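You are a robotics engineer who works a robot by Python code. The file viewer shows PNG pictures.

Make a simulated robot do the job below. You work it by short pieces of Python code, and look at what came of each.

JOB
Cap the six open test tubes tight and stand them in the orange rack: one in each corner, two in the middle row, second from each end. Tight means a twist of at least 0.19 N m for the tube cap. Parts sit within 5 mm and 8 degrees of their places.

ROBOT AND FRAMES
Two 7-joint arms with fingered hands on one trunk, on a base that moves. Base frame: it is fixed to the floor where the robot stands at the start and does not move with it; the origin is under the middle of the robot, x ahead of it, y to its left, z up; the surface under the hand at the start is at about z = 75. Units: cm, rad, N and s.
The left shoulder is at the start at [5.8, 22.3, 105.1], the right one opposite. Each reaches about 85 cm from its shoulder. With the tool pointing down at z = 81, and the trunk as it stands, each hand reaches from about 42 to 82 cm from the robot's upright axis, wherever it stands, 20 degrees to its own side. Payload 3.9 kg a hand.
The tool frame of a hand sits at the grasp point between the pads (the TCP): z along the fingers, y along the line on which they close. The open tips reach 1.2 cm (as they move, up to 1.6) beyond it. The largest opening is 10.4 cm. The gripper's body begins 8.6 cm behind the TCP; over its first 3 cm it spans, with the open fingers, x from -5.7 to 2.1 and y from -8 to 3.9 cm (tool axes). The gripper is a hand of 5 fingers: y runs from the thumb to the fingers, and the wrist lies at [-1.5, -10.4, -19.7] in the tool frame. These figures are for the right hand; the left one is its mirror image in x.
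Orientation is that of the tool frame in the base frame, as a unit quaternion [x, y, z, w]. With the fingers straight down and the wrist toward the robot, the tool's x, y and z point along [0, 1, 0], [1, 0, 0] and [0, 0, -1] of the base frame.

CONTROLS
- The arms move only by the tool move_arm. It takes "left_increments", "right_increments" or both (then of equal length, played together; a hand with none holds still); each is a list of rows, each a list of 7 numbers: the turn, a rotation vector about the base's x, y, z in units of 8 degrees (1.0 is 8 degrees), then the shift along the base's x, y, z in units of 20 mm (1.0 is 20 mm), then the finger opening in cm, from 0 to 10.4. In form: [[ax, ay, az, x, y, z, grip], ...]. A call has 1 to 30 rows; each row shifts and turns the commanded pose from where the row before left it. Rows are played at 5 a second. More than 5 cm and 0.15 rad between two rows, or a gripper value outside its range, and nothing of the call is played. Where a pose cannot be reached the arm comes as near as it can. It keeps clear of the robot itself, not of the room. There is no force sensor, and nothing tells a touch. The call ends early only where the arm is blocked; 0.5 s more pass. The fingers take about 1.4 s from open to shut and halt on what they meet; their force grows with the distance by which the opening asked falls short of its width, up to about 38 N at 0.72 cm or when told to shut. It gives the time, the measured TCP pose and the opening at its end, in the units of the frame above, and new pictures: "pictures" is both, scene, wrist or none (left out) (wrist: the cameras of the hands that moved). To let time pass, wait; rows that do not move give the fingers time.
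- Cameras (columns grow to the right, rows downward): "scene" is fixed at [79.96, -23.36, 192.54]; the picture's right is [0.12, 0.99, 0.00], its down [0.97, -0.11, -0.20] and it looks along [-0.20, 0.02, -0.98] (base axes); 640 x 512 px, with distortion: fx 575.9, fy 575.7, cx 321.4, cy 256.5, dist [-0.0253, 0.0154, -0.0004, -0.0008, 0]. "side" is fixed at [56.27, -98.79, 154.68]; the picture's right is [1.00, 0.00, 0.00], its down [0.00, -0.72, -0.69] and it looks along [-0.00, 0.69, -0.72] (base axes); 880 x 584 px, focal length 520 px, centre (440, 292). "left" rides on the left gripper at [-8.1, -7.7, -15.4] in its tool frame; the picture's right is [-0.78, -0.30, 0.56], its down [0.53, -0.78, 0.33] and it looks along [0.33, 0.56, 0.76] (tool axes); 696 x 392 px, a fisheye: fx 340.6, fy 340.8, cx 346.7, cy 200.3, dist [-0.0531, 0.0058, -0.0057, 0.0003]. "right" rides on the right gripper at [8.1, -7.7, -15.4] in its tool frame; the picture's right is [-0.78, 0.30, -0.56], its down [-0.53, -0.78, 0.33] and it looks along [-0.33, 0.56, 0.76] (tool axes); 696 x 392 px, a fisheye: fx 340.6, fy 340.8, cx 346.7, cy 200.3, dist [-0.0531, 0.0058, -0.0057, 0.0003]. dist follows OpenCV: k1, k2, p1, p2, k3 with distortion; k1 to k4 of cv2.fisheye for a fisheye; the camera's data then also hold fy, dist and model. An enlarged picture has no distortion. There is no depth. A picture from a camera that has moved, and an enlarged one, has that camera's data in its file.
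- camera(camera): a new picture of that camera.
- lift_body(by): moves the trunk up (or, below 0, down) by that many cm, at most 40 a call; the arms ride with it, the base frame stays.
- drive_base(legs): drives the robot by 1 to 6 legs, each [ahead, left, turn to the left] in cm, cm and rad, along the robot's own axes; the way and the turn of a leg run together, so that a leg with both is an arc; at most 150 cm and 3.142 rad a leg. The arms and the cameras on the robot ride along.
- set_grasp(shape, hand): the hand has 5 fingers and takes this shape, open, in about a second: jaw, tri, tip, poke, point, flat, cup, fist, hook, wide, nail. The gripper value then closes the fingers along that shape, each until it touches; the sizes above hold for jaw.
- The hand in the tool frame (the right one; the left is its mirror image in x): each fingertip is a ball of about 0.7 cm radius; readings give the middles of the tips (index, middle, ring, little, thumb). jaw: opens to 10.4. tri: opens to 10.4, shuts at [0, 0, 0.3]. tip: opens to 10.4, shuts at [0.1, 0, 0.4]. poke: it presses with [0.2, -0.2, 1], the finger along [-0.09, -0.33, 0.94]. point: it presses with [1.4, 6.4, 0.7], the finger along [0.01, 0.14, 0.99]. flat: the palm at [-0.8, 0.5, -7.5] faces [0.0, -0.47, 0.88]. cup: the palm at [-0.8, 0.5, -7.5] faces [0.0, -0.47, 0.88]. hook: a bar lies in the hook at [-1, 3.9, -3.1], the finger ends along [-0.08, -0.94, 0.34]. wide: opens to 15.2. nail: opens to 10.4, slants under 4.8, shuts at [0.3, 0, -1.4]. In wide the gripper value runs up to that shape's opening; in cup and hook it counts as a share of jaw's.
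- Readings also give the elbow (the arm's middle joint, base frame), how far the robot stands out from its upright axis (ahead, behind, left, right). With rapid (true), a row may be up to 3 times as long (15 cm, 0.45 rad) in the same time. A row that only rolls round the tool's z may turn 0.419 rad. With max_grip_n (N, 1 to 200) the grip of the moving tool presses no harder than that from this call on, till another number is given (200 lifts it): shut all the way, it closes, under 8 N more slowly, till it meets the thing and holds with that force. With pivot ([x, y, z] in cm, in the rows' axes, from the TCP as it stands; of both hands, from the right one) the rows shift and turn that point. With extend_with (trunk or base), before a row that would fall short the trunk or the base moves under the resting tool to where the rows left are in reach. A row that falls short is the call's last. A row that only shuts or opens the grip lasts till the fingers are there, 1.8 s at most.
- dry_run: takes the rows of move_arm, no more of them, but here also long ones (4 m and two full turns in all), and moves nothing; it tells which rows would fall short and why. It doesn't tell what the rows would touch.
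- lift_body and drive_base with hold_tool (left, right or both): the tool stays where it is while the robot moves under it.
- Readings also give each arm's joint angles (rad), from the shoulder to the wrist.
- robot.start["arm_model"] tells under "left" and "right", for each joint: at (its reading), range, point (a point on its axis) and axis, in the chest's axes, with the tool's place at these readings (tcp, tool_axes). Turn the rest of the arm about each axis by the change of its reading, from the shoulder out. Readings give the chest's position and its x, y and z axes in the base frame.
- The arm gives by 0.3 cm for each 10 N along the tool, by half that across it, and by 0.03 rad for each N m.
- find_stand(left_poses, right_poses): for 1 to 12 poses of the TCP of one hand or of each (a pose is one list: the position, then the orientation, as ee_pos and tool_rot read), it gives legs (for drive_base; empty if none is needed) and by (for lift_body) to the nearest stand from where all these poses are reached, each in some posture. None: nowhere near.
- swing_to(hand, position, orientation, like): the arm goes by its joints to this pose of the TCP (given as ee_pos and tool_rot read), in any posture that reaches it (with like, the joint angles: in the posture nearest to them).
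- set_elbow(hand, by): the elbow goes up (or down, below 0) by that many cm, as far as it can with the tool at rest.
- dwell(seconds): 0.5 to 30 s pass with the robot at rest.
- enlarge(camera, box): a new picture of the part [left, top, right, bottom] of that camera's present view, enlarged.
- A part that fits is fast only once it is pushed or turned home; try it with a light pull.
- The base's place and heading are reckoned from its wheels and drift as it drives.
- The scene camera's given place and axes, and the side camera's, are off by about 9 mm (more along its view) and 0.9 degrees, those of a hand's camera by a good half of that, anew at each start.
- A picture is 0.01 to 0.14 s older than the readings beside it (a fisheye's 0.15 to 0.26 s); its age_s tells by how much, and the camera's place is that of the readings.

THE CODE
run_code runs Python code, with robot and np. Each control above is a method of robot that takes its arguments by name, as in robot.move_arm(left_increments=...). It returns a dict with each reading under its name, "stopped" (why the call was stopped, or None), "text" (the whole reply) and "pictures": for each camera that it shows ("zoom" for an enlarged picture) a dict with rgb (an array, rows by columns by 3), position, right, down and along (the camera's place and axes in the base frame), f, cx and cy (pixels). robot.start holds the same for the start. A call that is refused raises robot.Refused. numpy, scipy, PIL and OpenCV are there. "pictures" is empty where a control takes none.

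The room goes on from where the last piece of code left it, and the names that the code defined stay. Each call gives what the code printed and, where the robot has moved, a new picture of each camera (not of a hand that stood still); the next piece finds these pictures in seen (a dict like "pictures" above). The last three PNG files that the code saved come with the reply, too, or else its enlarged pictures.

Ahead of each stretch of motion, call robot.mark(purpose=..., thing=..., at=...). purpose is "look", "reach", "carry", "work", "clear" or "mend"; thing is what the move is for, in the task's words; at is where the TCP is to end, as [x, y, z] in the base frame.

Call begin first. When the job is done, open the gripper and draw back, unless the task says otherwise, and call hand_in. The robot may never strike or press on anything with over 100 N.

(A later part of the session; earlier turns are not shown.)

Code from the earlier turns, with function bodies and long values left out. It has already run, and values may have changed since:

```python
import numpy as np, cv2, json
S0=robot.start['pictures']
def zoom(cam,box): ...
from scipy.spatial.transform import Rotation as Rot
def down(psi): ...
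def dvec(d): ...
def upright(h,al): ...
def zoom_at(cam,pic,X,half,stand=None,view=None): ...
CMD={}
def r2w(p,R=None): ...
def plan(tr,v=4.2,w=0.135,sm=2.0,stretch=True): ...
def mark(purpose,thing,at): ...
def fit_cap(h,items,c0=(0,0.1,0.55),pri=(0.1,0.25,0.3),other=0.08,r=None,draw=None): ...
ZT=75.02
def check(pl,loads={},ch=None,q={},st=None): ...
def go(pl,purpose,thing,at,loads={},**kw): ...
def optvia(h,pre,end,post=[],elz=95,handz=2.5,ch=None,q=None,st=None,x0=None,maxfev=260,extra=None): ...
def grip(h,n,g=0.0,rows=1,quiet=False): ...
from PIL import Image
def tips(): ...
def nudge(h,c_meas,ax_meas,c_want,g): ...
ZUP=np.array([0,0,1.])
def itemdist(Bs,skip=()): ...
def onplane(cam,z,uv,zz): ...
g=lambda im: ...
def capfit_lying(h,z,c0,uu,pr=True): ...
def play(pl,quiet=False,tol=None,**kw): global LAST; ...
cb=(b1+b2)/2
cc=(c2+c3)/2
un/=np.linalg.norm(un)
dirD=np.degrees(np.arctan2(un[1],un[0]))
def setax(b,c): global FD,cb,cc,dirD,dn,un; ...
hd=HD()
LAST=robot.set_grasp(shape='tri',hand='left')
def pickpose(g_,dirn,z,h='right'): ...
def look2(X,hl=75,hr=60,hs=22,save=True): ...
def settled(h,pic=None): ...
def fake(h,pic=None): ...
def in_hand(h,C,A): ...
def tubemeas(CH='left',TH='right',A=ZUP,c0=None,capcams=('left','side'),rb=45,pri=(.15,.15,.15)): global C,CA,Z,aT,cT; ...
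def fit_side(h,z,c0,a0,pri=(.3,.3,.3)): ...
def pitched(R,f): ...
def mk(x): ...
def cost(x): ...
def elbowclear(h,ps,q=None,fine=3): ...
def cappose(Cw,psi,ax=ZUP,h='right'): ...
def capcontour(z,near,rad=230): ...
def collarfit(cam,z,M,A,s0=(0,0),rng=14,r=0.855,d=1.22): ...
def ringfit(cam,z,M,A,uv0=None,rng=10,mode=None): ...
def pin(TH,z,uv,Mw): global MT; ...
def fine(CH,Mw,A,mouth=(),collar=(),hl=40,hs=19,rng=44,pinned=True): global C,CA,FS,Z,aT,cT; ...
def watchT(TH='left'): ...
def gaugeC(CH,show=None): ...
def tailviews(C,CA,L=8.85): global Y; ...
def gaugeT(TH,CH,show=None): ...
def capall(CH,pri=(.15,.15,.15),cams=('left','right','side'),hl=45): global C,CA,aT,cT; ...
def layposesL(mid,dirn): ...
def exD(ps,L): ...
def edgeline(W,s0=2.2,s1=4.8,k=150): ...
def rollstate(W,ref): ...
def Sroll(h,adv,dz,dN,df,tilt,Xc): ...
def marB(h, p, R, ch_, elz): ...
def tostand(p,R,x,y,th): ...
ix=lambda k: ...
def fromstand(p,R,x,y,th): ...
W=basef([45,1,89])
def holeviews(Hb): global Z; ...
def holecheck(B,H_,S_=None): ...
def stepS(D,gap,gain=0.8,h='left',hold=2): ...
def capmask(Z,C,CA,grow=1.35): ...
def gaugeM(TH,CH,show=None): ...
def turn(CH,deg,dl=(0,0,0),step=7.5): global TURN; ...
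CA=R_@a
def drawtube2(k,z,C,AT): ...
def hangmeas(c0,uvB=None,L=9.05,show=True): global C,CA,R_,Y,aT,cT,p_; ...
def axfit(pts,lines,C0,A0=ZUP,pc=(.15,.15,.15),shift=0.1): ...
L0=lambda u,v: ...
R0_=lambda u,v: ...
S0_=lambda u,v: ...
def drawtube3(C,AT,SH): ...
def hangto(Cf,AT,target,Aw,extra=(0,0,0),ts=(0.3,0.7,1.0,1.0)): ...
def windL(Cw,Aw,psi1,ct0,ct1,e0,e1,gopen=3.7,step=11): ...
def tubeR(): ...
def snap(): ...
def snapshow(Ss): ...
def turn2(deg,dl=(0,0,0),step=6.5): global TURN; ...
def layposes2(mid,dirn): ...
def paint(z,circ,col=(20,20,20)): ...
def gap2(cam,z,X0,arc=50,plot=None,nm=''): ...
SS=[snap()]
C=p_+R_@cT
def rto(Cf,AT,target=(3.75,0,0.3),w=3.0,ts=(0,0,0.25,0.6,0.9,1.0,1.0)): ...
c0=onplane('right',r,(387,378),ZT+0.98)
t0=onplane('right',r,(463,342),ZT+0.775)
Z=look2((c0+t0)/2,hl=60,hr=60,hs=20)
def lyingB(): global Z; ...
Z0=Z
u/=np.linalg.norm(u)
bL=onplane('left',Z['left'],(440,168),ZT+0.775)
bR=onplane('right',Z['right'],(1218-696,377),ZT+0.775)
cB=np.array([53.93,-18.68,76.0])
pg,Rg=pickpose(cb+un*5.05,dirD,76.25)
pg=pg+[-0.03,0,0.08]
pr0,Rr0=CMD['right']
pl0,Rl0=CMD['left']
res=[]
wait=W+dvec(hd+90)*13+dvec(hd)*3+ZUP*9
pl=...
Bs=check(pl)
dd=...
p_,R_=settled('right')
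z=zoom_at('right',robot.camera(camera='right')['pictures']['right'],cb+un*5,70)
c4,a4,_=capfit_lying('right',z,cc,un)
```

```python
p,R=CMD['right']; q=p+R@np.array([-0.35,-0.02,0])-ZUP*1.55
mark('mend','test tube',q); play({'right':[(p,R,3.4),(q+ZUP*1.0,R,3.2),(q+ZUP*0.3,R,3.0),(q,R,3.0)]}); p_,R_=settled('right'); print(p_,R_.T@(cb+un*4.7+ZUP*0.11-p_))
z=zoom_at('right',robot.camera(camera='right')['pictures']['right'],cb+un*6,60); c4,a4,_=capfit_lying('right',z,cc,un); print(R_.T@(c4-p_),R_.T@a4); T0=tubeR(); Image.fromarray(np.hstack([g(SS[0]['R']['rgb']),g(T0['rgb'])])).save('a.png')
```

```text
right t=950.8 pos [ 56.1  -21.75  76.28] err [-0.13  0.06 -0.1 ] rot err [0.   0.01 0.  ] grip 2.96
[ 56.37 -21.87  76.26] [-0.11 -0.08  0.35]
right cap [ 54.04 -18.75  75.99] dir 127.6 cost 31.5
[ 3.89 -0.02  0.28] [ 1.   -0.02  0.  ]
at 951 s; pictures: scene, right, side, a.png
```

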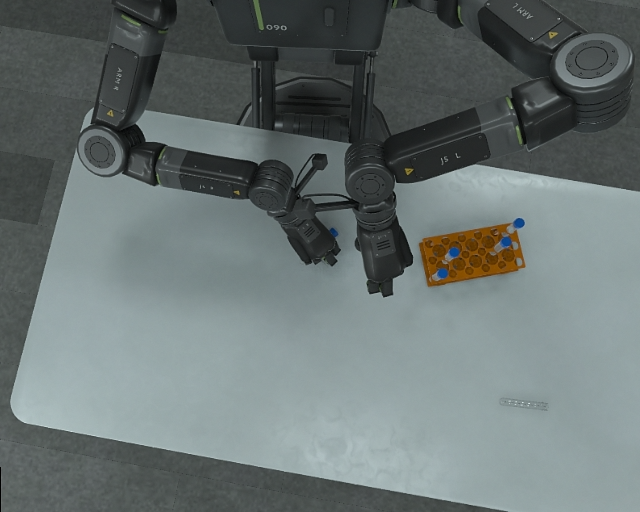

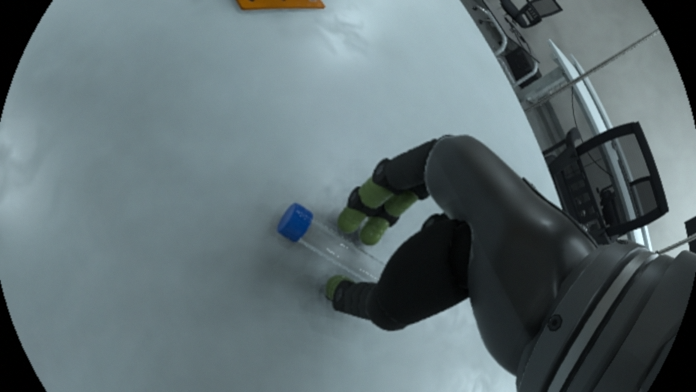

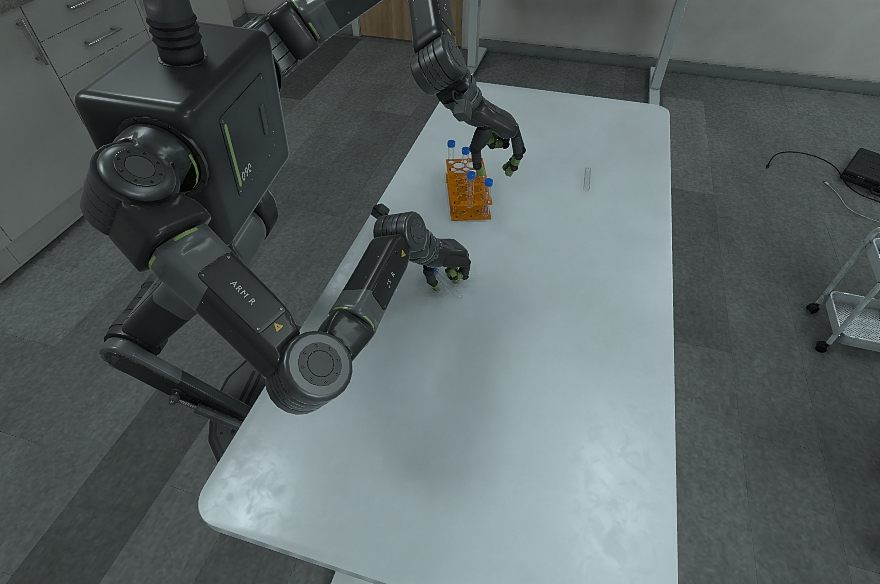

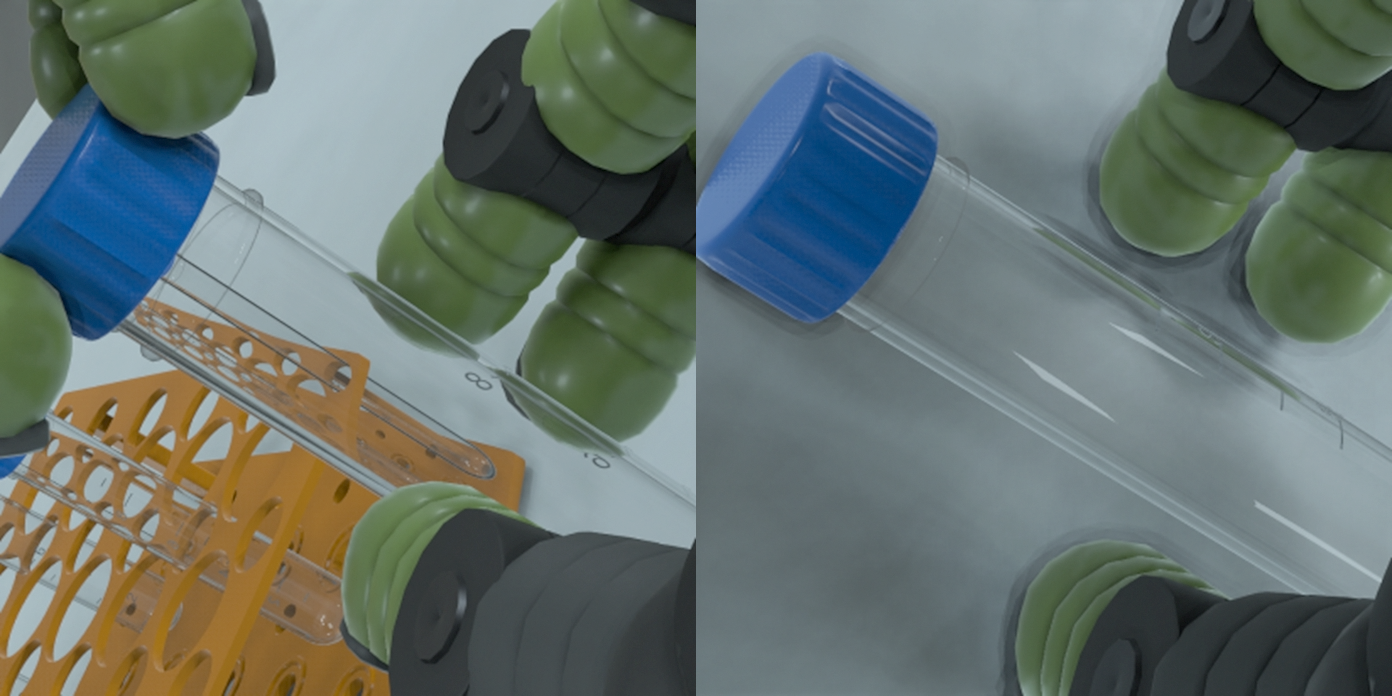

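```python
mark('mend','test tube',q); grip('right',8); tips(); T1=tubeR(); Image.fromarray(np.hstack([g(SS[0]['R']['rgb']),g(T1['rgb'])])).save('a.png')
TG=np.array([0,-0.1,0.35]); LOADR={'right':((4.4,-.1,.35),(-5,-.1,.35))}; p,R=CMD['right']; RU=upright('right',hd+112); pU=W-RU@TG
wr=optvia('right',[(p+ZUP*0.5,R,0.0,2),(p+ZUP*3.0,R,0.0,2)],(pU,RU,0.0),elz=88,maxfev=80)
CT=np.array([0,0.05,0.35]); RL=down(hd+27); pLh=W+ZUP*(3.9+2.6)-RL@CT
pl=plan({'right':wr,'left':[(None,None,3.7,10),(pLh+ZUP*2,RL,3.7,7),(pLh,RL,3.6,2)]},sm=2); Bs=check(pl,loads=LOADR); itemdist(Bs)
```

```text
right t=952.2 pos [ 56.1  -21.75  76.29] err [-0.13  0.06 -0.09] rot err [0.   0.01 0.  ] grip 1.24
left w 3.68 [[-0.79, 2.68, 0.38], [0.91, 2.45, 0.34], [-0.03, -2.57, 0.33]]
right w 1.24 [[0.87, 1.18, 0.36], [-0.88, 1.19, 0.37], [-0.01, -1.39, 0.24]]
right via [ 0.    0.03  0.05 -0.04  0.07 -0.  ] cost 0.25
left: arm-table 36.0 hand-table 19.7 rack 16.6(row 0) joint margin 0.47(j4) maxdq 0.06 ikerr 0.000 end q [ 2.08  0.14 -1.97  1.87  1.36 -1.5   2.18] elbow [ 52.  -0. 127.]
right: arm-table 6.5 hand-table 0.0 rack 16.8(row 0) joint margin 0.57(j4) maxdq 0.14 ikerr 0.000 end q [ 0.52  0.52 -0.7   1.55  2.22 -0.73  0.04] elbow [ 26. -59.  88.]
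left-right clearance [11.8 11.7 11.6 11.3 10.8 10.   9.4  9.2  9.4  9.8 10.1 10.2  9.2  8.5  7.8  6.5  5.3  4.6  3.9  2.8  1.8  1.5]
left to loose parts 39.0 (row 0)
right to loose parts 43.5 (row 0)
at 952 s; pictures: scene, right, side, a.png
```

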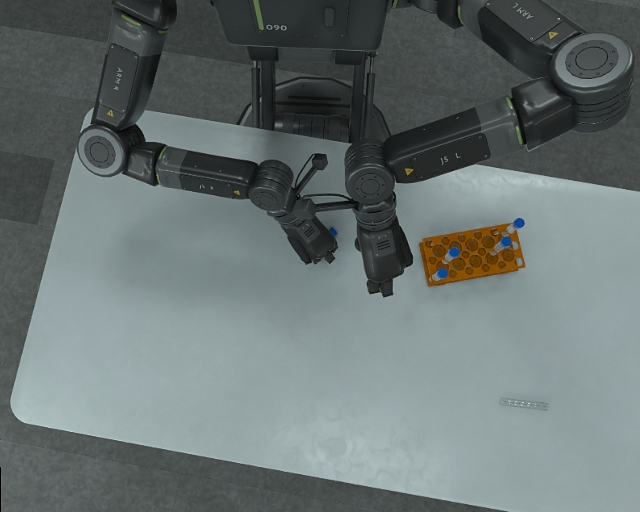

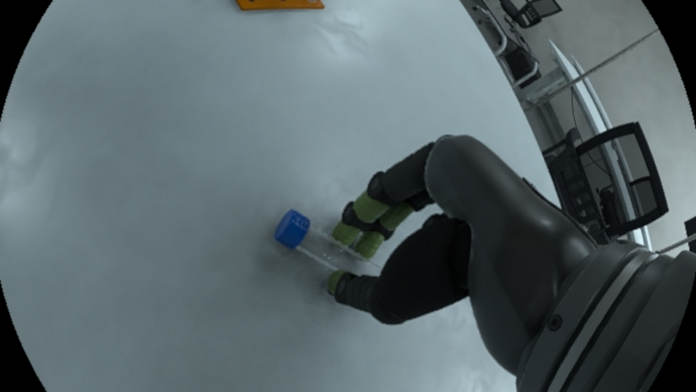

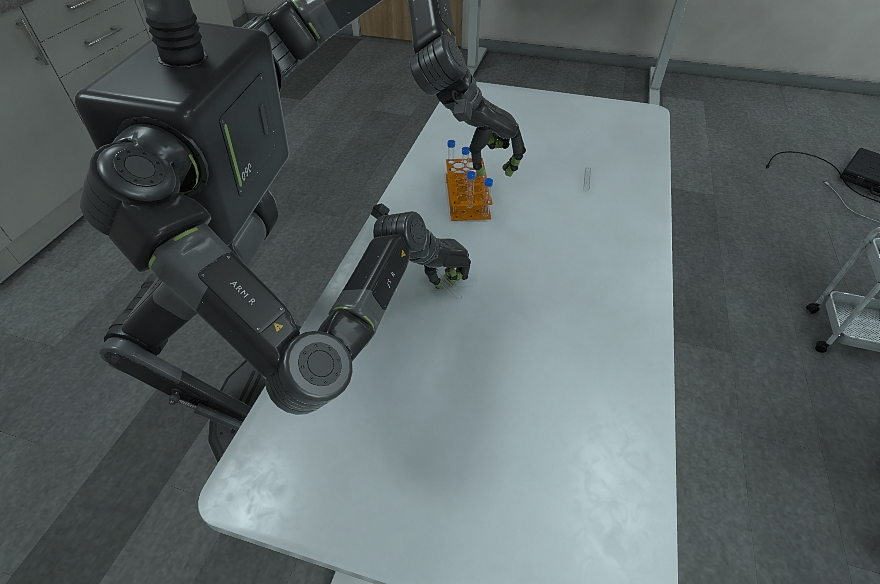

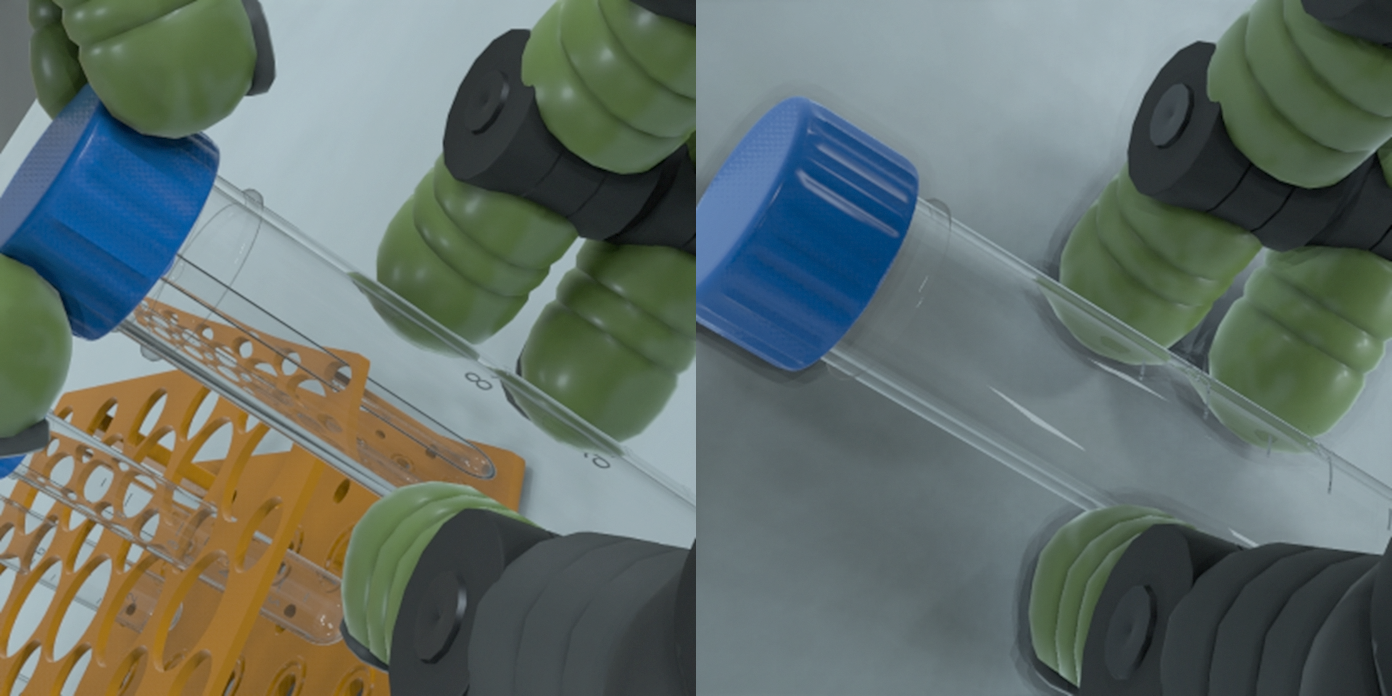

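```python
go(pl,'mend','test tube',pU); tips(); print(LAST['right_joint angles'])
cT=np.array([0,0.05,2.95]); A2=tubemeas(pri=(.4,.4,.4),rb=45); x_,a_=in_hand('right',C,A2)
T2=tubeR(); Image.fromarray(np.hstack([g(T1['rgb']),g(T2['rgb'])])).save('c.png'); sh=[]
try: gaugeT('right','left',sh)
except Exception as e: print(e)
```

```text
rows 21 | every row is in reach
right t=957.7 pos [ 60.12 -26.51  88.83] err [-0.23  0.1  -0.17] rot err [-0.  0.  0.] grip 1.09
left t=957.7 pos [ 60.23 -26.32  96.07] err [ 0.11 -0.02  0.22] rot err [ 0. -0.  0.] grip 3.68
left w 3.68 [[-0.79, 2.68, 0.38], [0.91, 2.45, 0.34], [-0.03, -2.57, 0.33]]
right w 1.09 [[0.88, 1.05, 0.36], [-0.8, 1.09, 0.43], [0.0, -1.53, 0.36]]
[0.515, 0.518, -0.712, 1.559, 2.21, -0.717, 0.04]
cap centre [ 0.05 -0.15  3.49] +- [0.02 0.02 0.05] tilt deg (x,y) [-2.1 -1.9] +- [0.9 0.7] shifts [ 0.   -0.   -0.12 -0.15] cost 8.3
tube axis deg [-0.1 -6.9] resid [ 2.5 -3.9  3.2] offsets px [np.float64(4.0), np.float64(6.5), np.float64(-6.5)]
tube in right [ 0.   -0.17  0.67] axis [ 0.99 -0.03 -0.12] cap at x=3.93
collar line 0.972 below cap centre; tilt 16 cost 24 score 306
at 958 s; pictures: scene, right, left, side, a.png, c.png
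```

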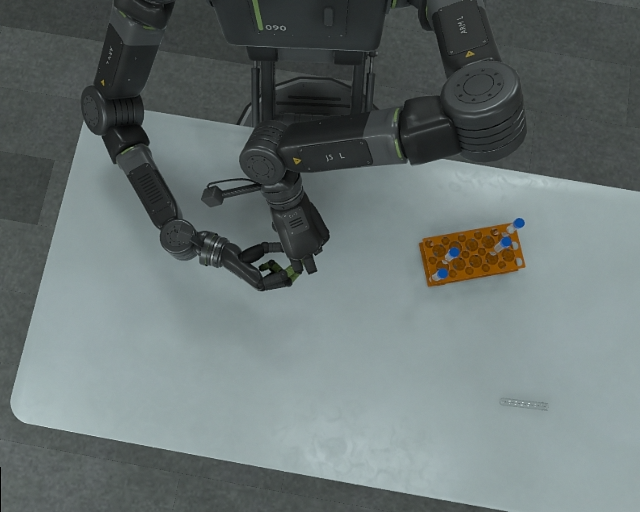

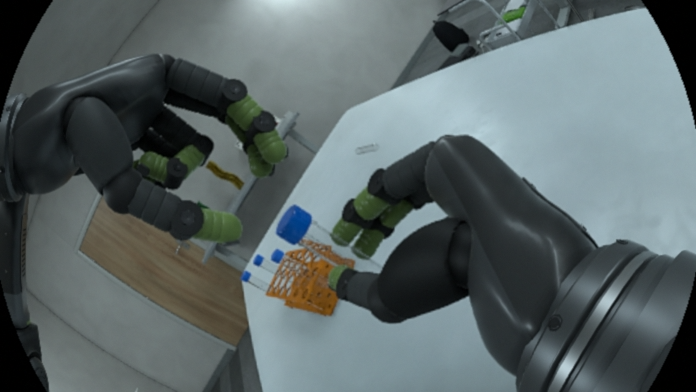

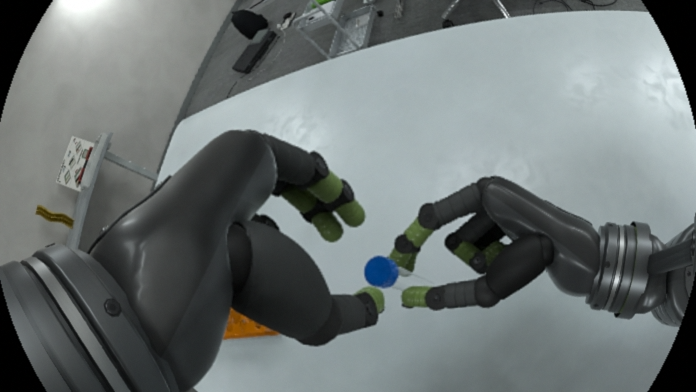

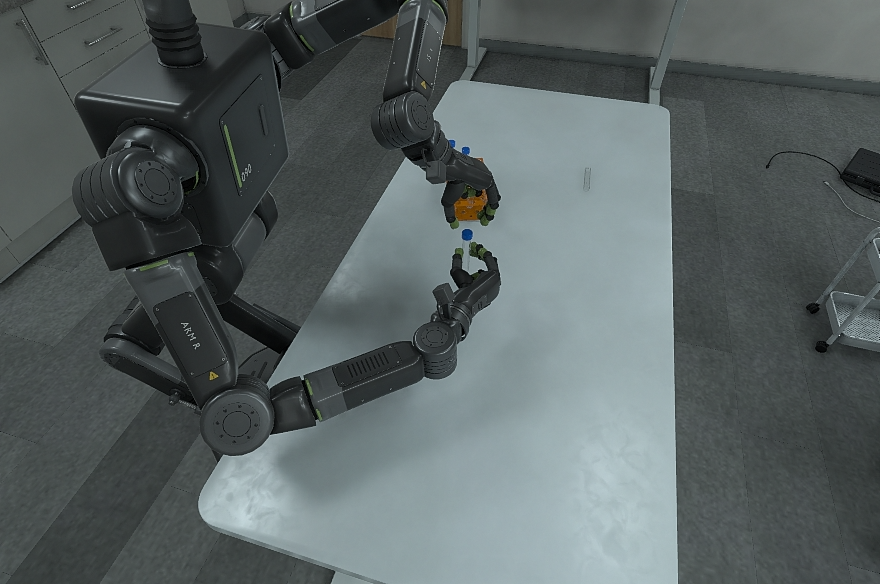

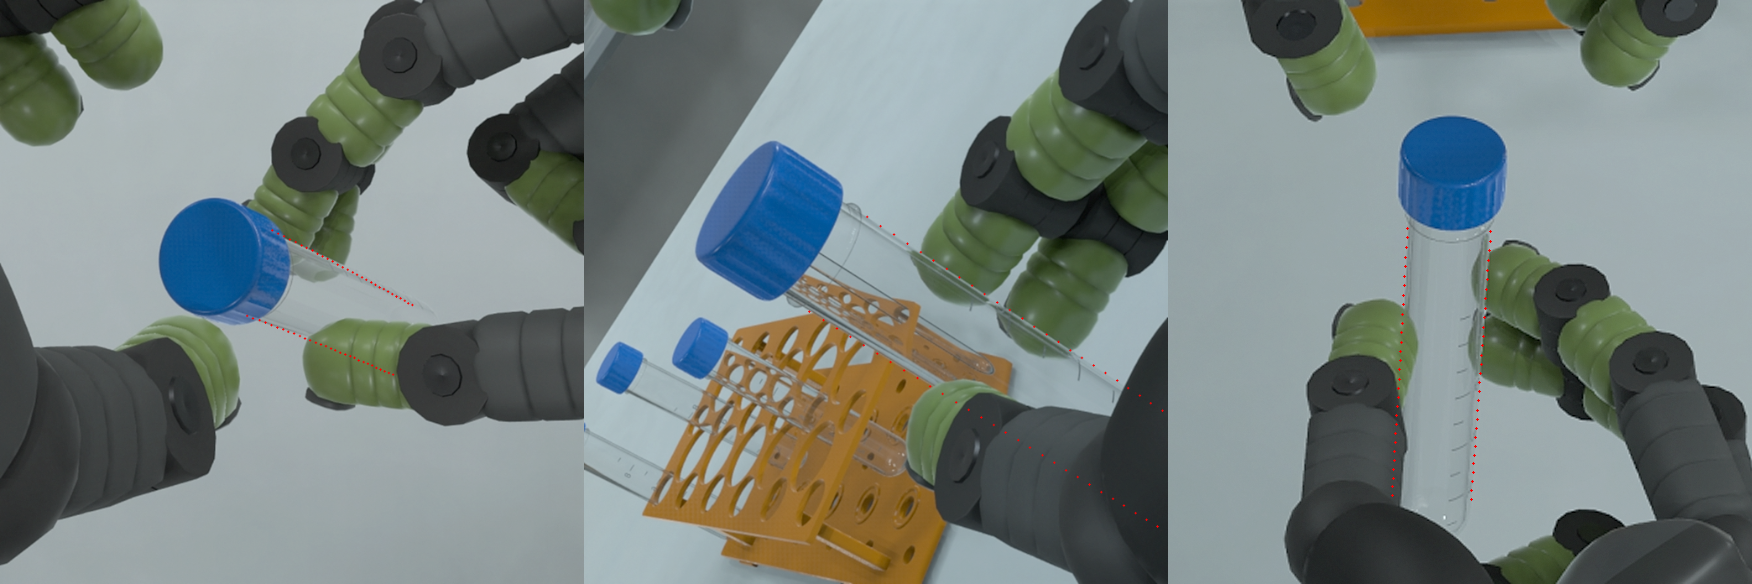

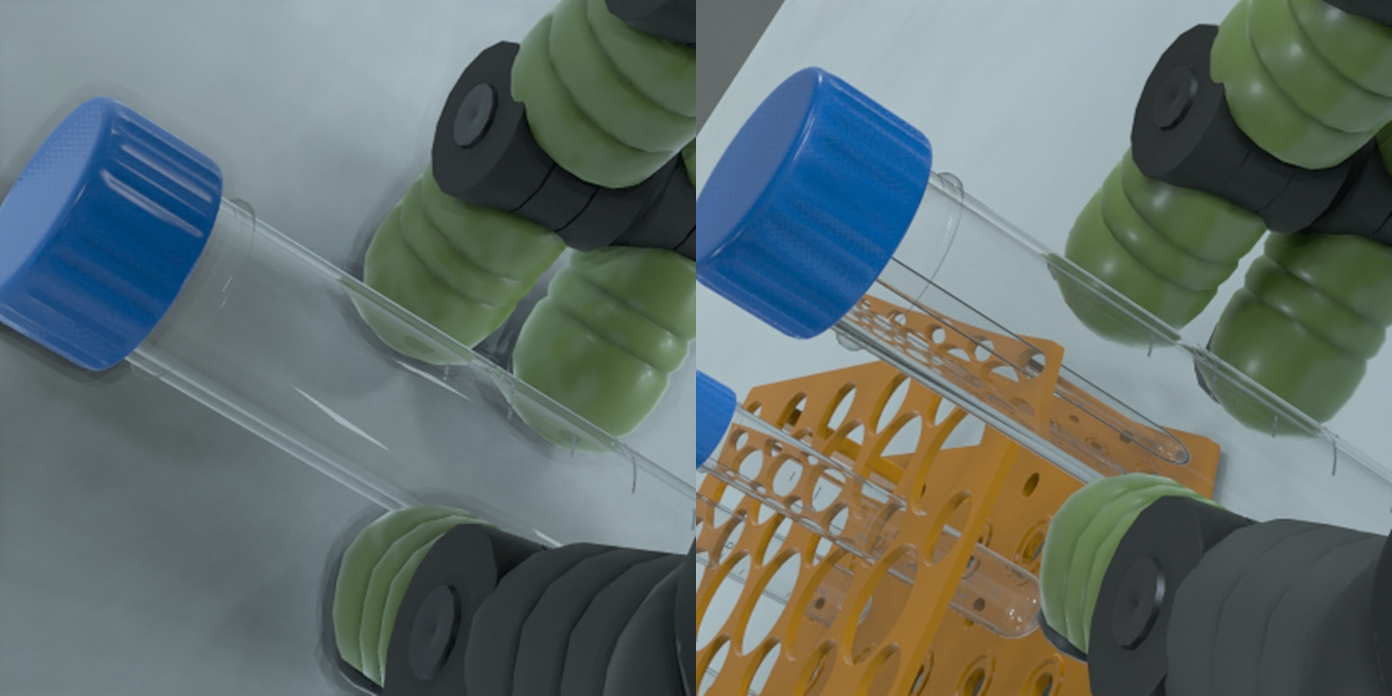

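```python
print(C,np.degrees(CA[:2])); cH,aH=fit_side('right',Z['right'],(3.9,-0.1,0.25),(1,0,0)); pr_,Rr_=settled('right'); print(np.degrees((Rr_@aH)[:2]),pr_+Rr_@cH)
Y={k:zoom_at(k,robot.camera(camera=k)['pictures'][k],C-ZUP*3.3,80) for k in('left','right')}; Y['side']=zoom_at('side',S0['side'],C-ZUP*4.4,30)
Image.fromarray(np.hstack([g(Y['left']['rgb'])[56:640],g(Y['right']['rgb'])[56:640],g(Y['side']['rgb'])[:,200:750]])).save('a.png')
zl=zoom_at('left',robot.camera(camera='left')['pictures']['left'],C-ZUP*6,40); Image.fromarray(g(zl['rgb'])).save('b.png')
```

```text
[ 60.28 -26.44  92.73] [-1.24 -2.89]
cap in right [ 3.91 -0.21  0.22] axis [ 1.    0.01 -0.04] cost 4.9
[ 0.95 -1.82] [ 60.37 -26.4   92.7 ]
at 958 s; pictures: a.png, b.png
```

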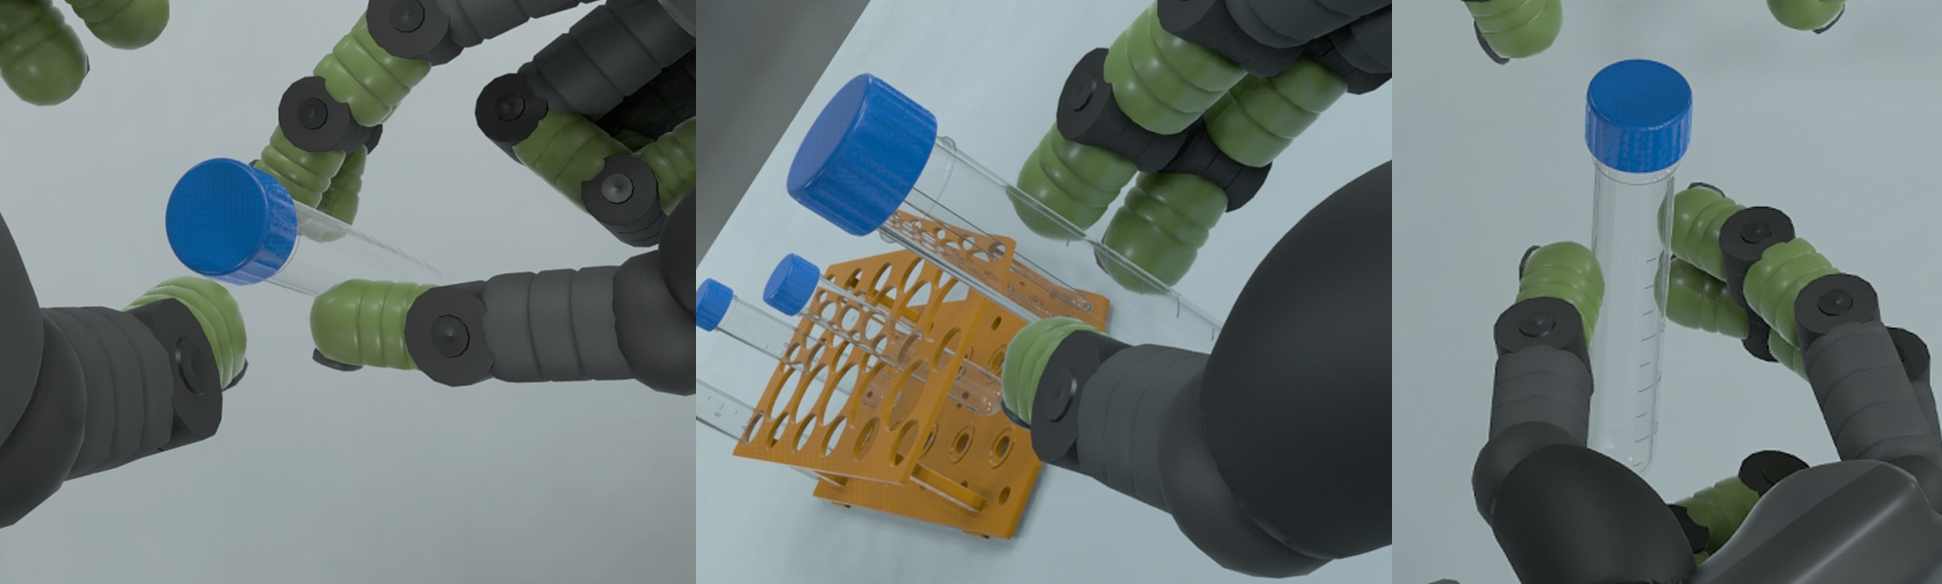

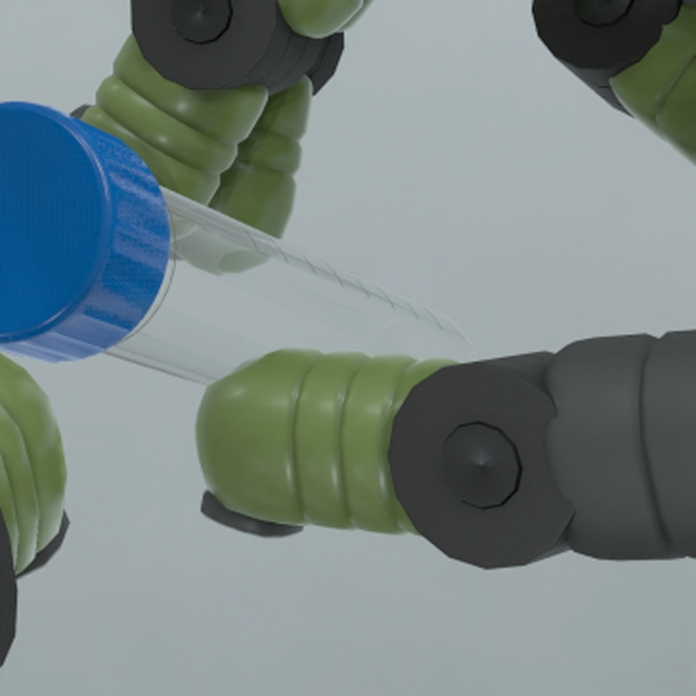

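```python
Cf,AT,SH=axfit([('left',L0(408,293),8.95),('side',S0_(1623,439),8.95),('side',S0_(1638.5,116),0),('right',R0_(862,154),0),('left',L0(231,221),0)],[('right',R0_(1052,275)),('side',S0_(1633.5,200))],C,pc=(.1,.1,.1)); x_,a_=in_hand('right',Cf,AT); drawtube3(Cf,AT,SH)
```

```text
cap [ 60.26 -26.46  92.74] axis [ 0.1 -3.3] shifts [ 0.1  0.   4.7 -3.2 -4.4 -7.7] resid [-0.2 -0.2  0.1  0.1  0.1  0.9 -0.6 -0.9 -1.5 -0.8 -0.6 -0.8  0.8  0.5 -0.2 -0.4  0.3  0.3  0.3  0.1  0.7]
tube in right [ 0.   -0.26  0.41] axis [ 1.   -0.01 -0.06] cap at x=3.94
at 958 s; pictures: a.png
```

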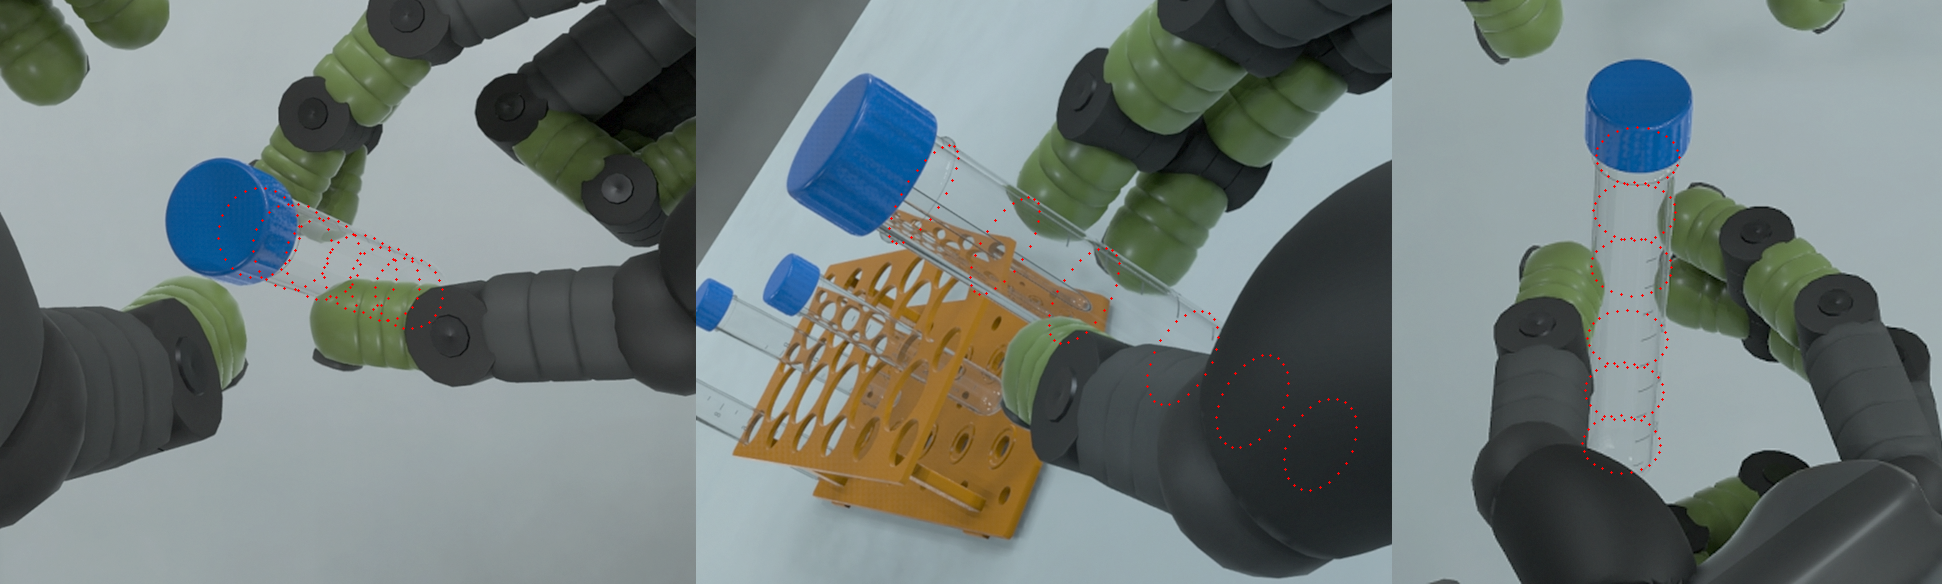

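```python
AX=np.array([np.radians(0.2),np.radians(-2.8),1]); AX/=np.linalg.norm(AX); p_,R_=settled('left'); CT=np.array([-0.02,0.05,0.38]); wp=nudge('left',cT,R_.T@-AX,CT,2.6); print(wp[0]-CMD['left'][0],np.degrees(Rot.from_matrix(wp[1]@CMD['left'][1].T).as_rotvec()))
pl=plan({'left':[(wp[0]+AX*1.2,wp[1],3.2,2),wp+(2,)]},sm=1.2); mark('reach','tube cap',wp[0]); play(pl); tips()
z=zoom('left',[305,205,405,305]); c,a,ims=fit_cap('left',[('left',z)],c0=CT,pri=(.3,.3,.1),r=fake('left')); Image.fromarray(g(z['rgb'])).save('a.png')
cT=c.copy(); capall('left',pri=(.2,.2,.2),cams=('left','side'))
```

```text
[-0.21 -0.01 -3.11] [2.46 0.31 0.  ]
left t=959.4 pos [ 60.01 -26.34  93.11] err [ 0.1  -0.02  0.37] rot err [0.01 0.   0.  ] grip 2.60
left w 2.60 [[-0.82, 2.12, 0.47], [0.92, 1.84, 0.4], [-0.03, -1.87, 0.21]]
right w 1.09 [[0.88, 1.05, 0.36], [-0.8, 1.09, 0.43], [0.0, -1.53, 0.36]]
cap centre [-0.09  0.13  0.42] +- [0.01 0.01 0.02] tilt deg (x,y) [-0.  -3.4] +- [0.9 0.9] shifts [-0.  0.] cost 107.3
cap centre [-0.08  0.15  0.44] +- [0.01 0.01 0.02] tilt deg (x,y) [ 0.7 -1.9] +- [0.4 0.4] shifts [-0.   -0.   -0.26 -0.09] cost 138.6
[ 60.41 -26.47  92.85] [-1.51 -2.75]
at 959 s; pictures: scene, left, side, a.png, b.png
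```

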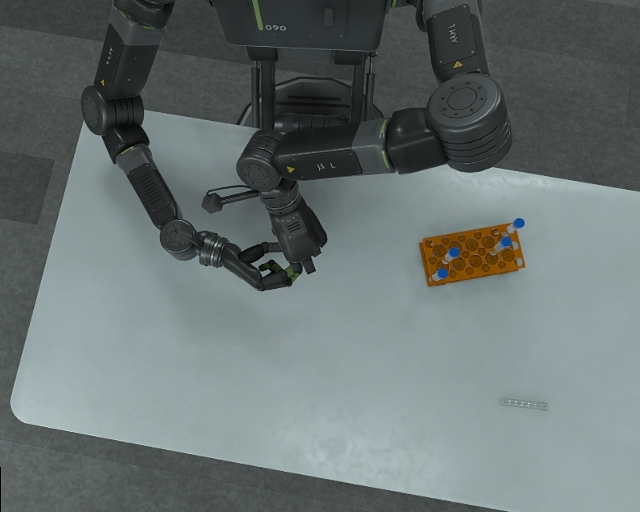

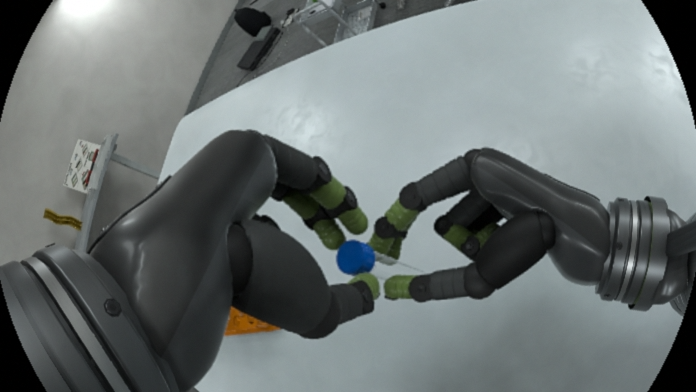

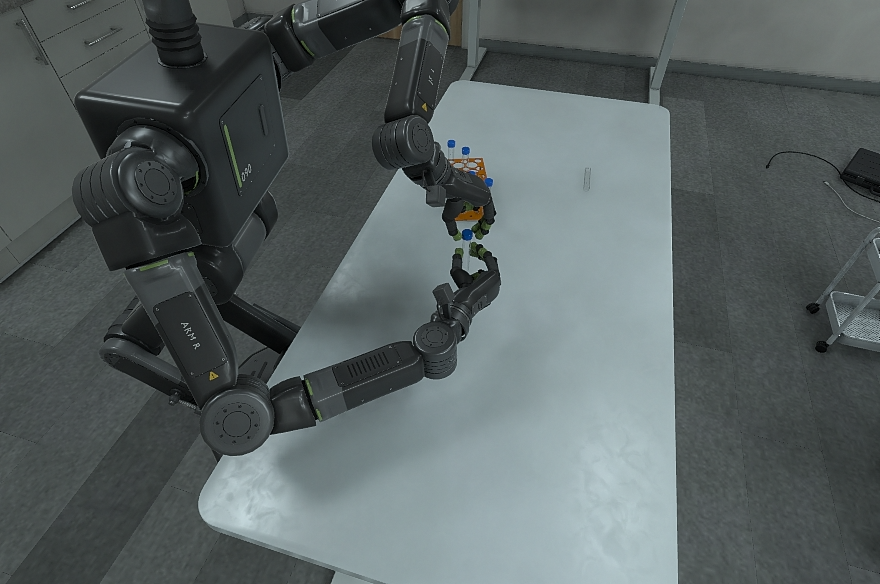

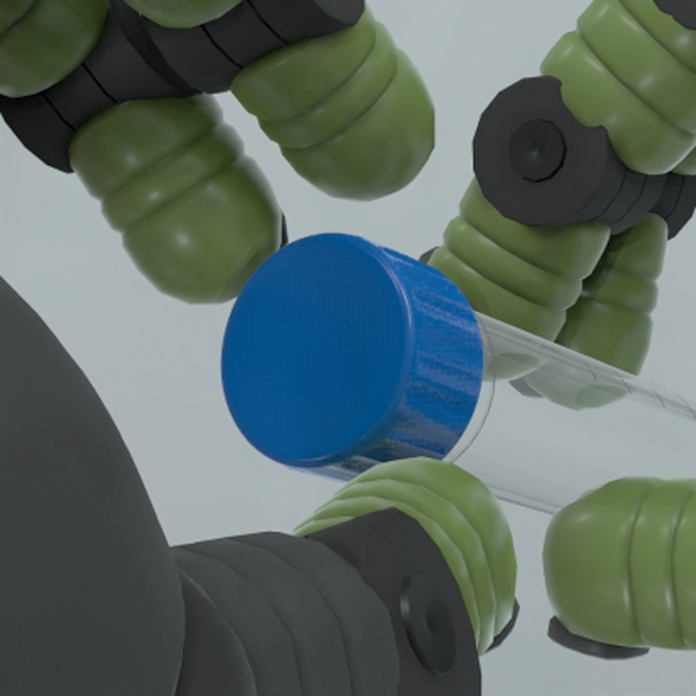

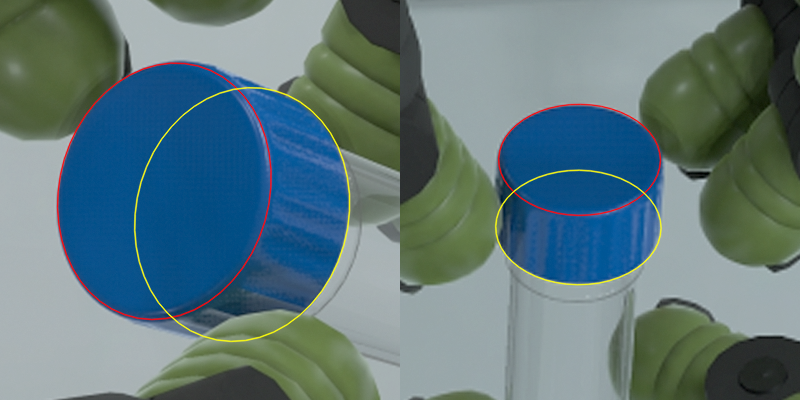

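```python
def capL(c0,pri=(.2,.2,.15)):
    z=zoom('left',[305,205,405,305]); zz=dict(z); a_=z['rgb'].astype(int); im=z['rgb'].copy(); m=(a_[...,2]-a_[...,0]>14)&(a_[...,2]-a_[...,1]>7)
    m=cv2.morphologyEx(m.astype(np.uint8),cv2.MORPH_OPEN,np.ones((3,3),np.uint8)); n,lab,st,_=cv2.connectedComponentsWithStats(m); m=lab==1+np.argmax(st[1:,4]); m=cv2.morphologyEx(m.astype(np.uint8),cv2.MORPH_CLOSE,np.ones((15,15),np.uint8))>0
    im[m]=(20,80,170); zz['rgb']=im
    c,a,ims=fit_cap('left',[('left',zz)],c0=c0,pri=pri,r=fake('left')); Image.fromarray(np.hstack([g(z['rgb'])[150:550],g(ims[0])])).save('b.png'); return c,a
c,a=capL(CT); pr_,Rr_=settled('right'); p_,R_=settled('left'); print(R_.T@(Cf-p_),R_.T@(pr_+Rr_@cH-p_))
```

```text
cap centre [-0.22 -0.01  0.15] +- [0.01 0.01 0.02] tilt deg (x,y) [ 0.1 -0.1] +- [0.7 0.7] shifts [ 0. -0.] cost 13.6
[-0.02  0.01  0.56] [-0.02  0.11  0.58]
at 959 s; pictures: b.png
```

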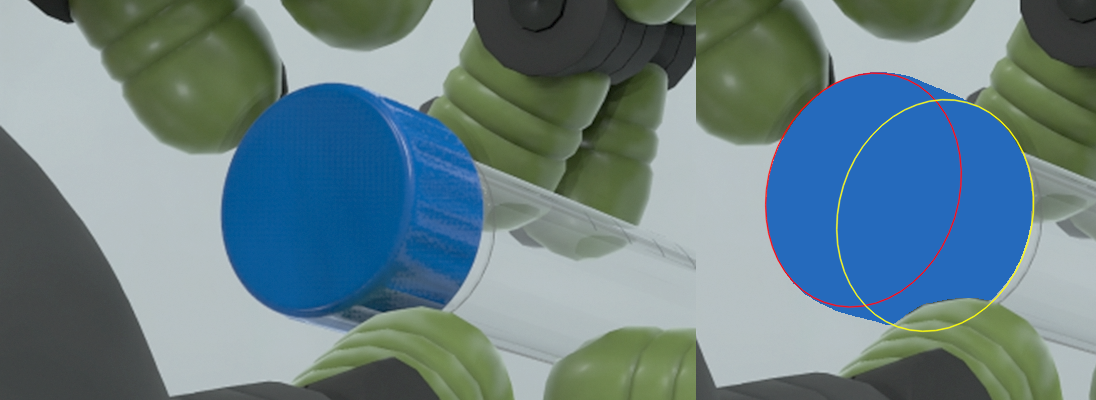

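```python
p,R=CMD['left']; q=p+R@np.array([-0.02,0.08,0.12]); mark('reach','tube cap',q); play({'left':[(p,R,2.6),(q,R,2.4),(q,R,0.0)]},max_grip_n=7); tips()
cT=np.array([-0.02,0.05,0.4]); SB=SS; SS=[{'R':T2,'side':SS[0]['side'],'L':SS[0]['L'],'rd':LAST,'cmd':dict(CMD)},snap()]; snapshow(SS); print('left err',(settled('left')[0]-r2w(CMD['left'][0])).round(2)); c,a=capL(cT)
```

```text
left t=960.8 pos [ 60.16 -26.34  92.95] err [ 0.17 -0.03  0.33] rot err [0.01 0.   0.  ] grip 1.26
left w 1.26 [[-0.8, 1.26, 0.4], [0.92, 1.25, 0.36], [0.05, -1.66, 0.29]]
right w 1.09 [[0.88, 1.05, 0.36], [-0.8, 1.09, 0.43], [0.03, -1.46, 0.32]]
left err [0.09 0.08 0.46]
cap centre [-0.19 -0.13  0.  ] +- [0.02 0.02 0.03] tilt deg (x,y) [-3.1 -4.5] +- [1.4 1.5] shifts [ 0. -0.] cost 5.9
at 961 s; pictures: scene, left, side, a.png, b.png
```

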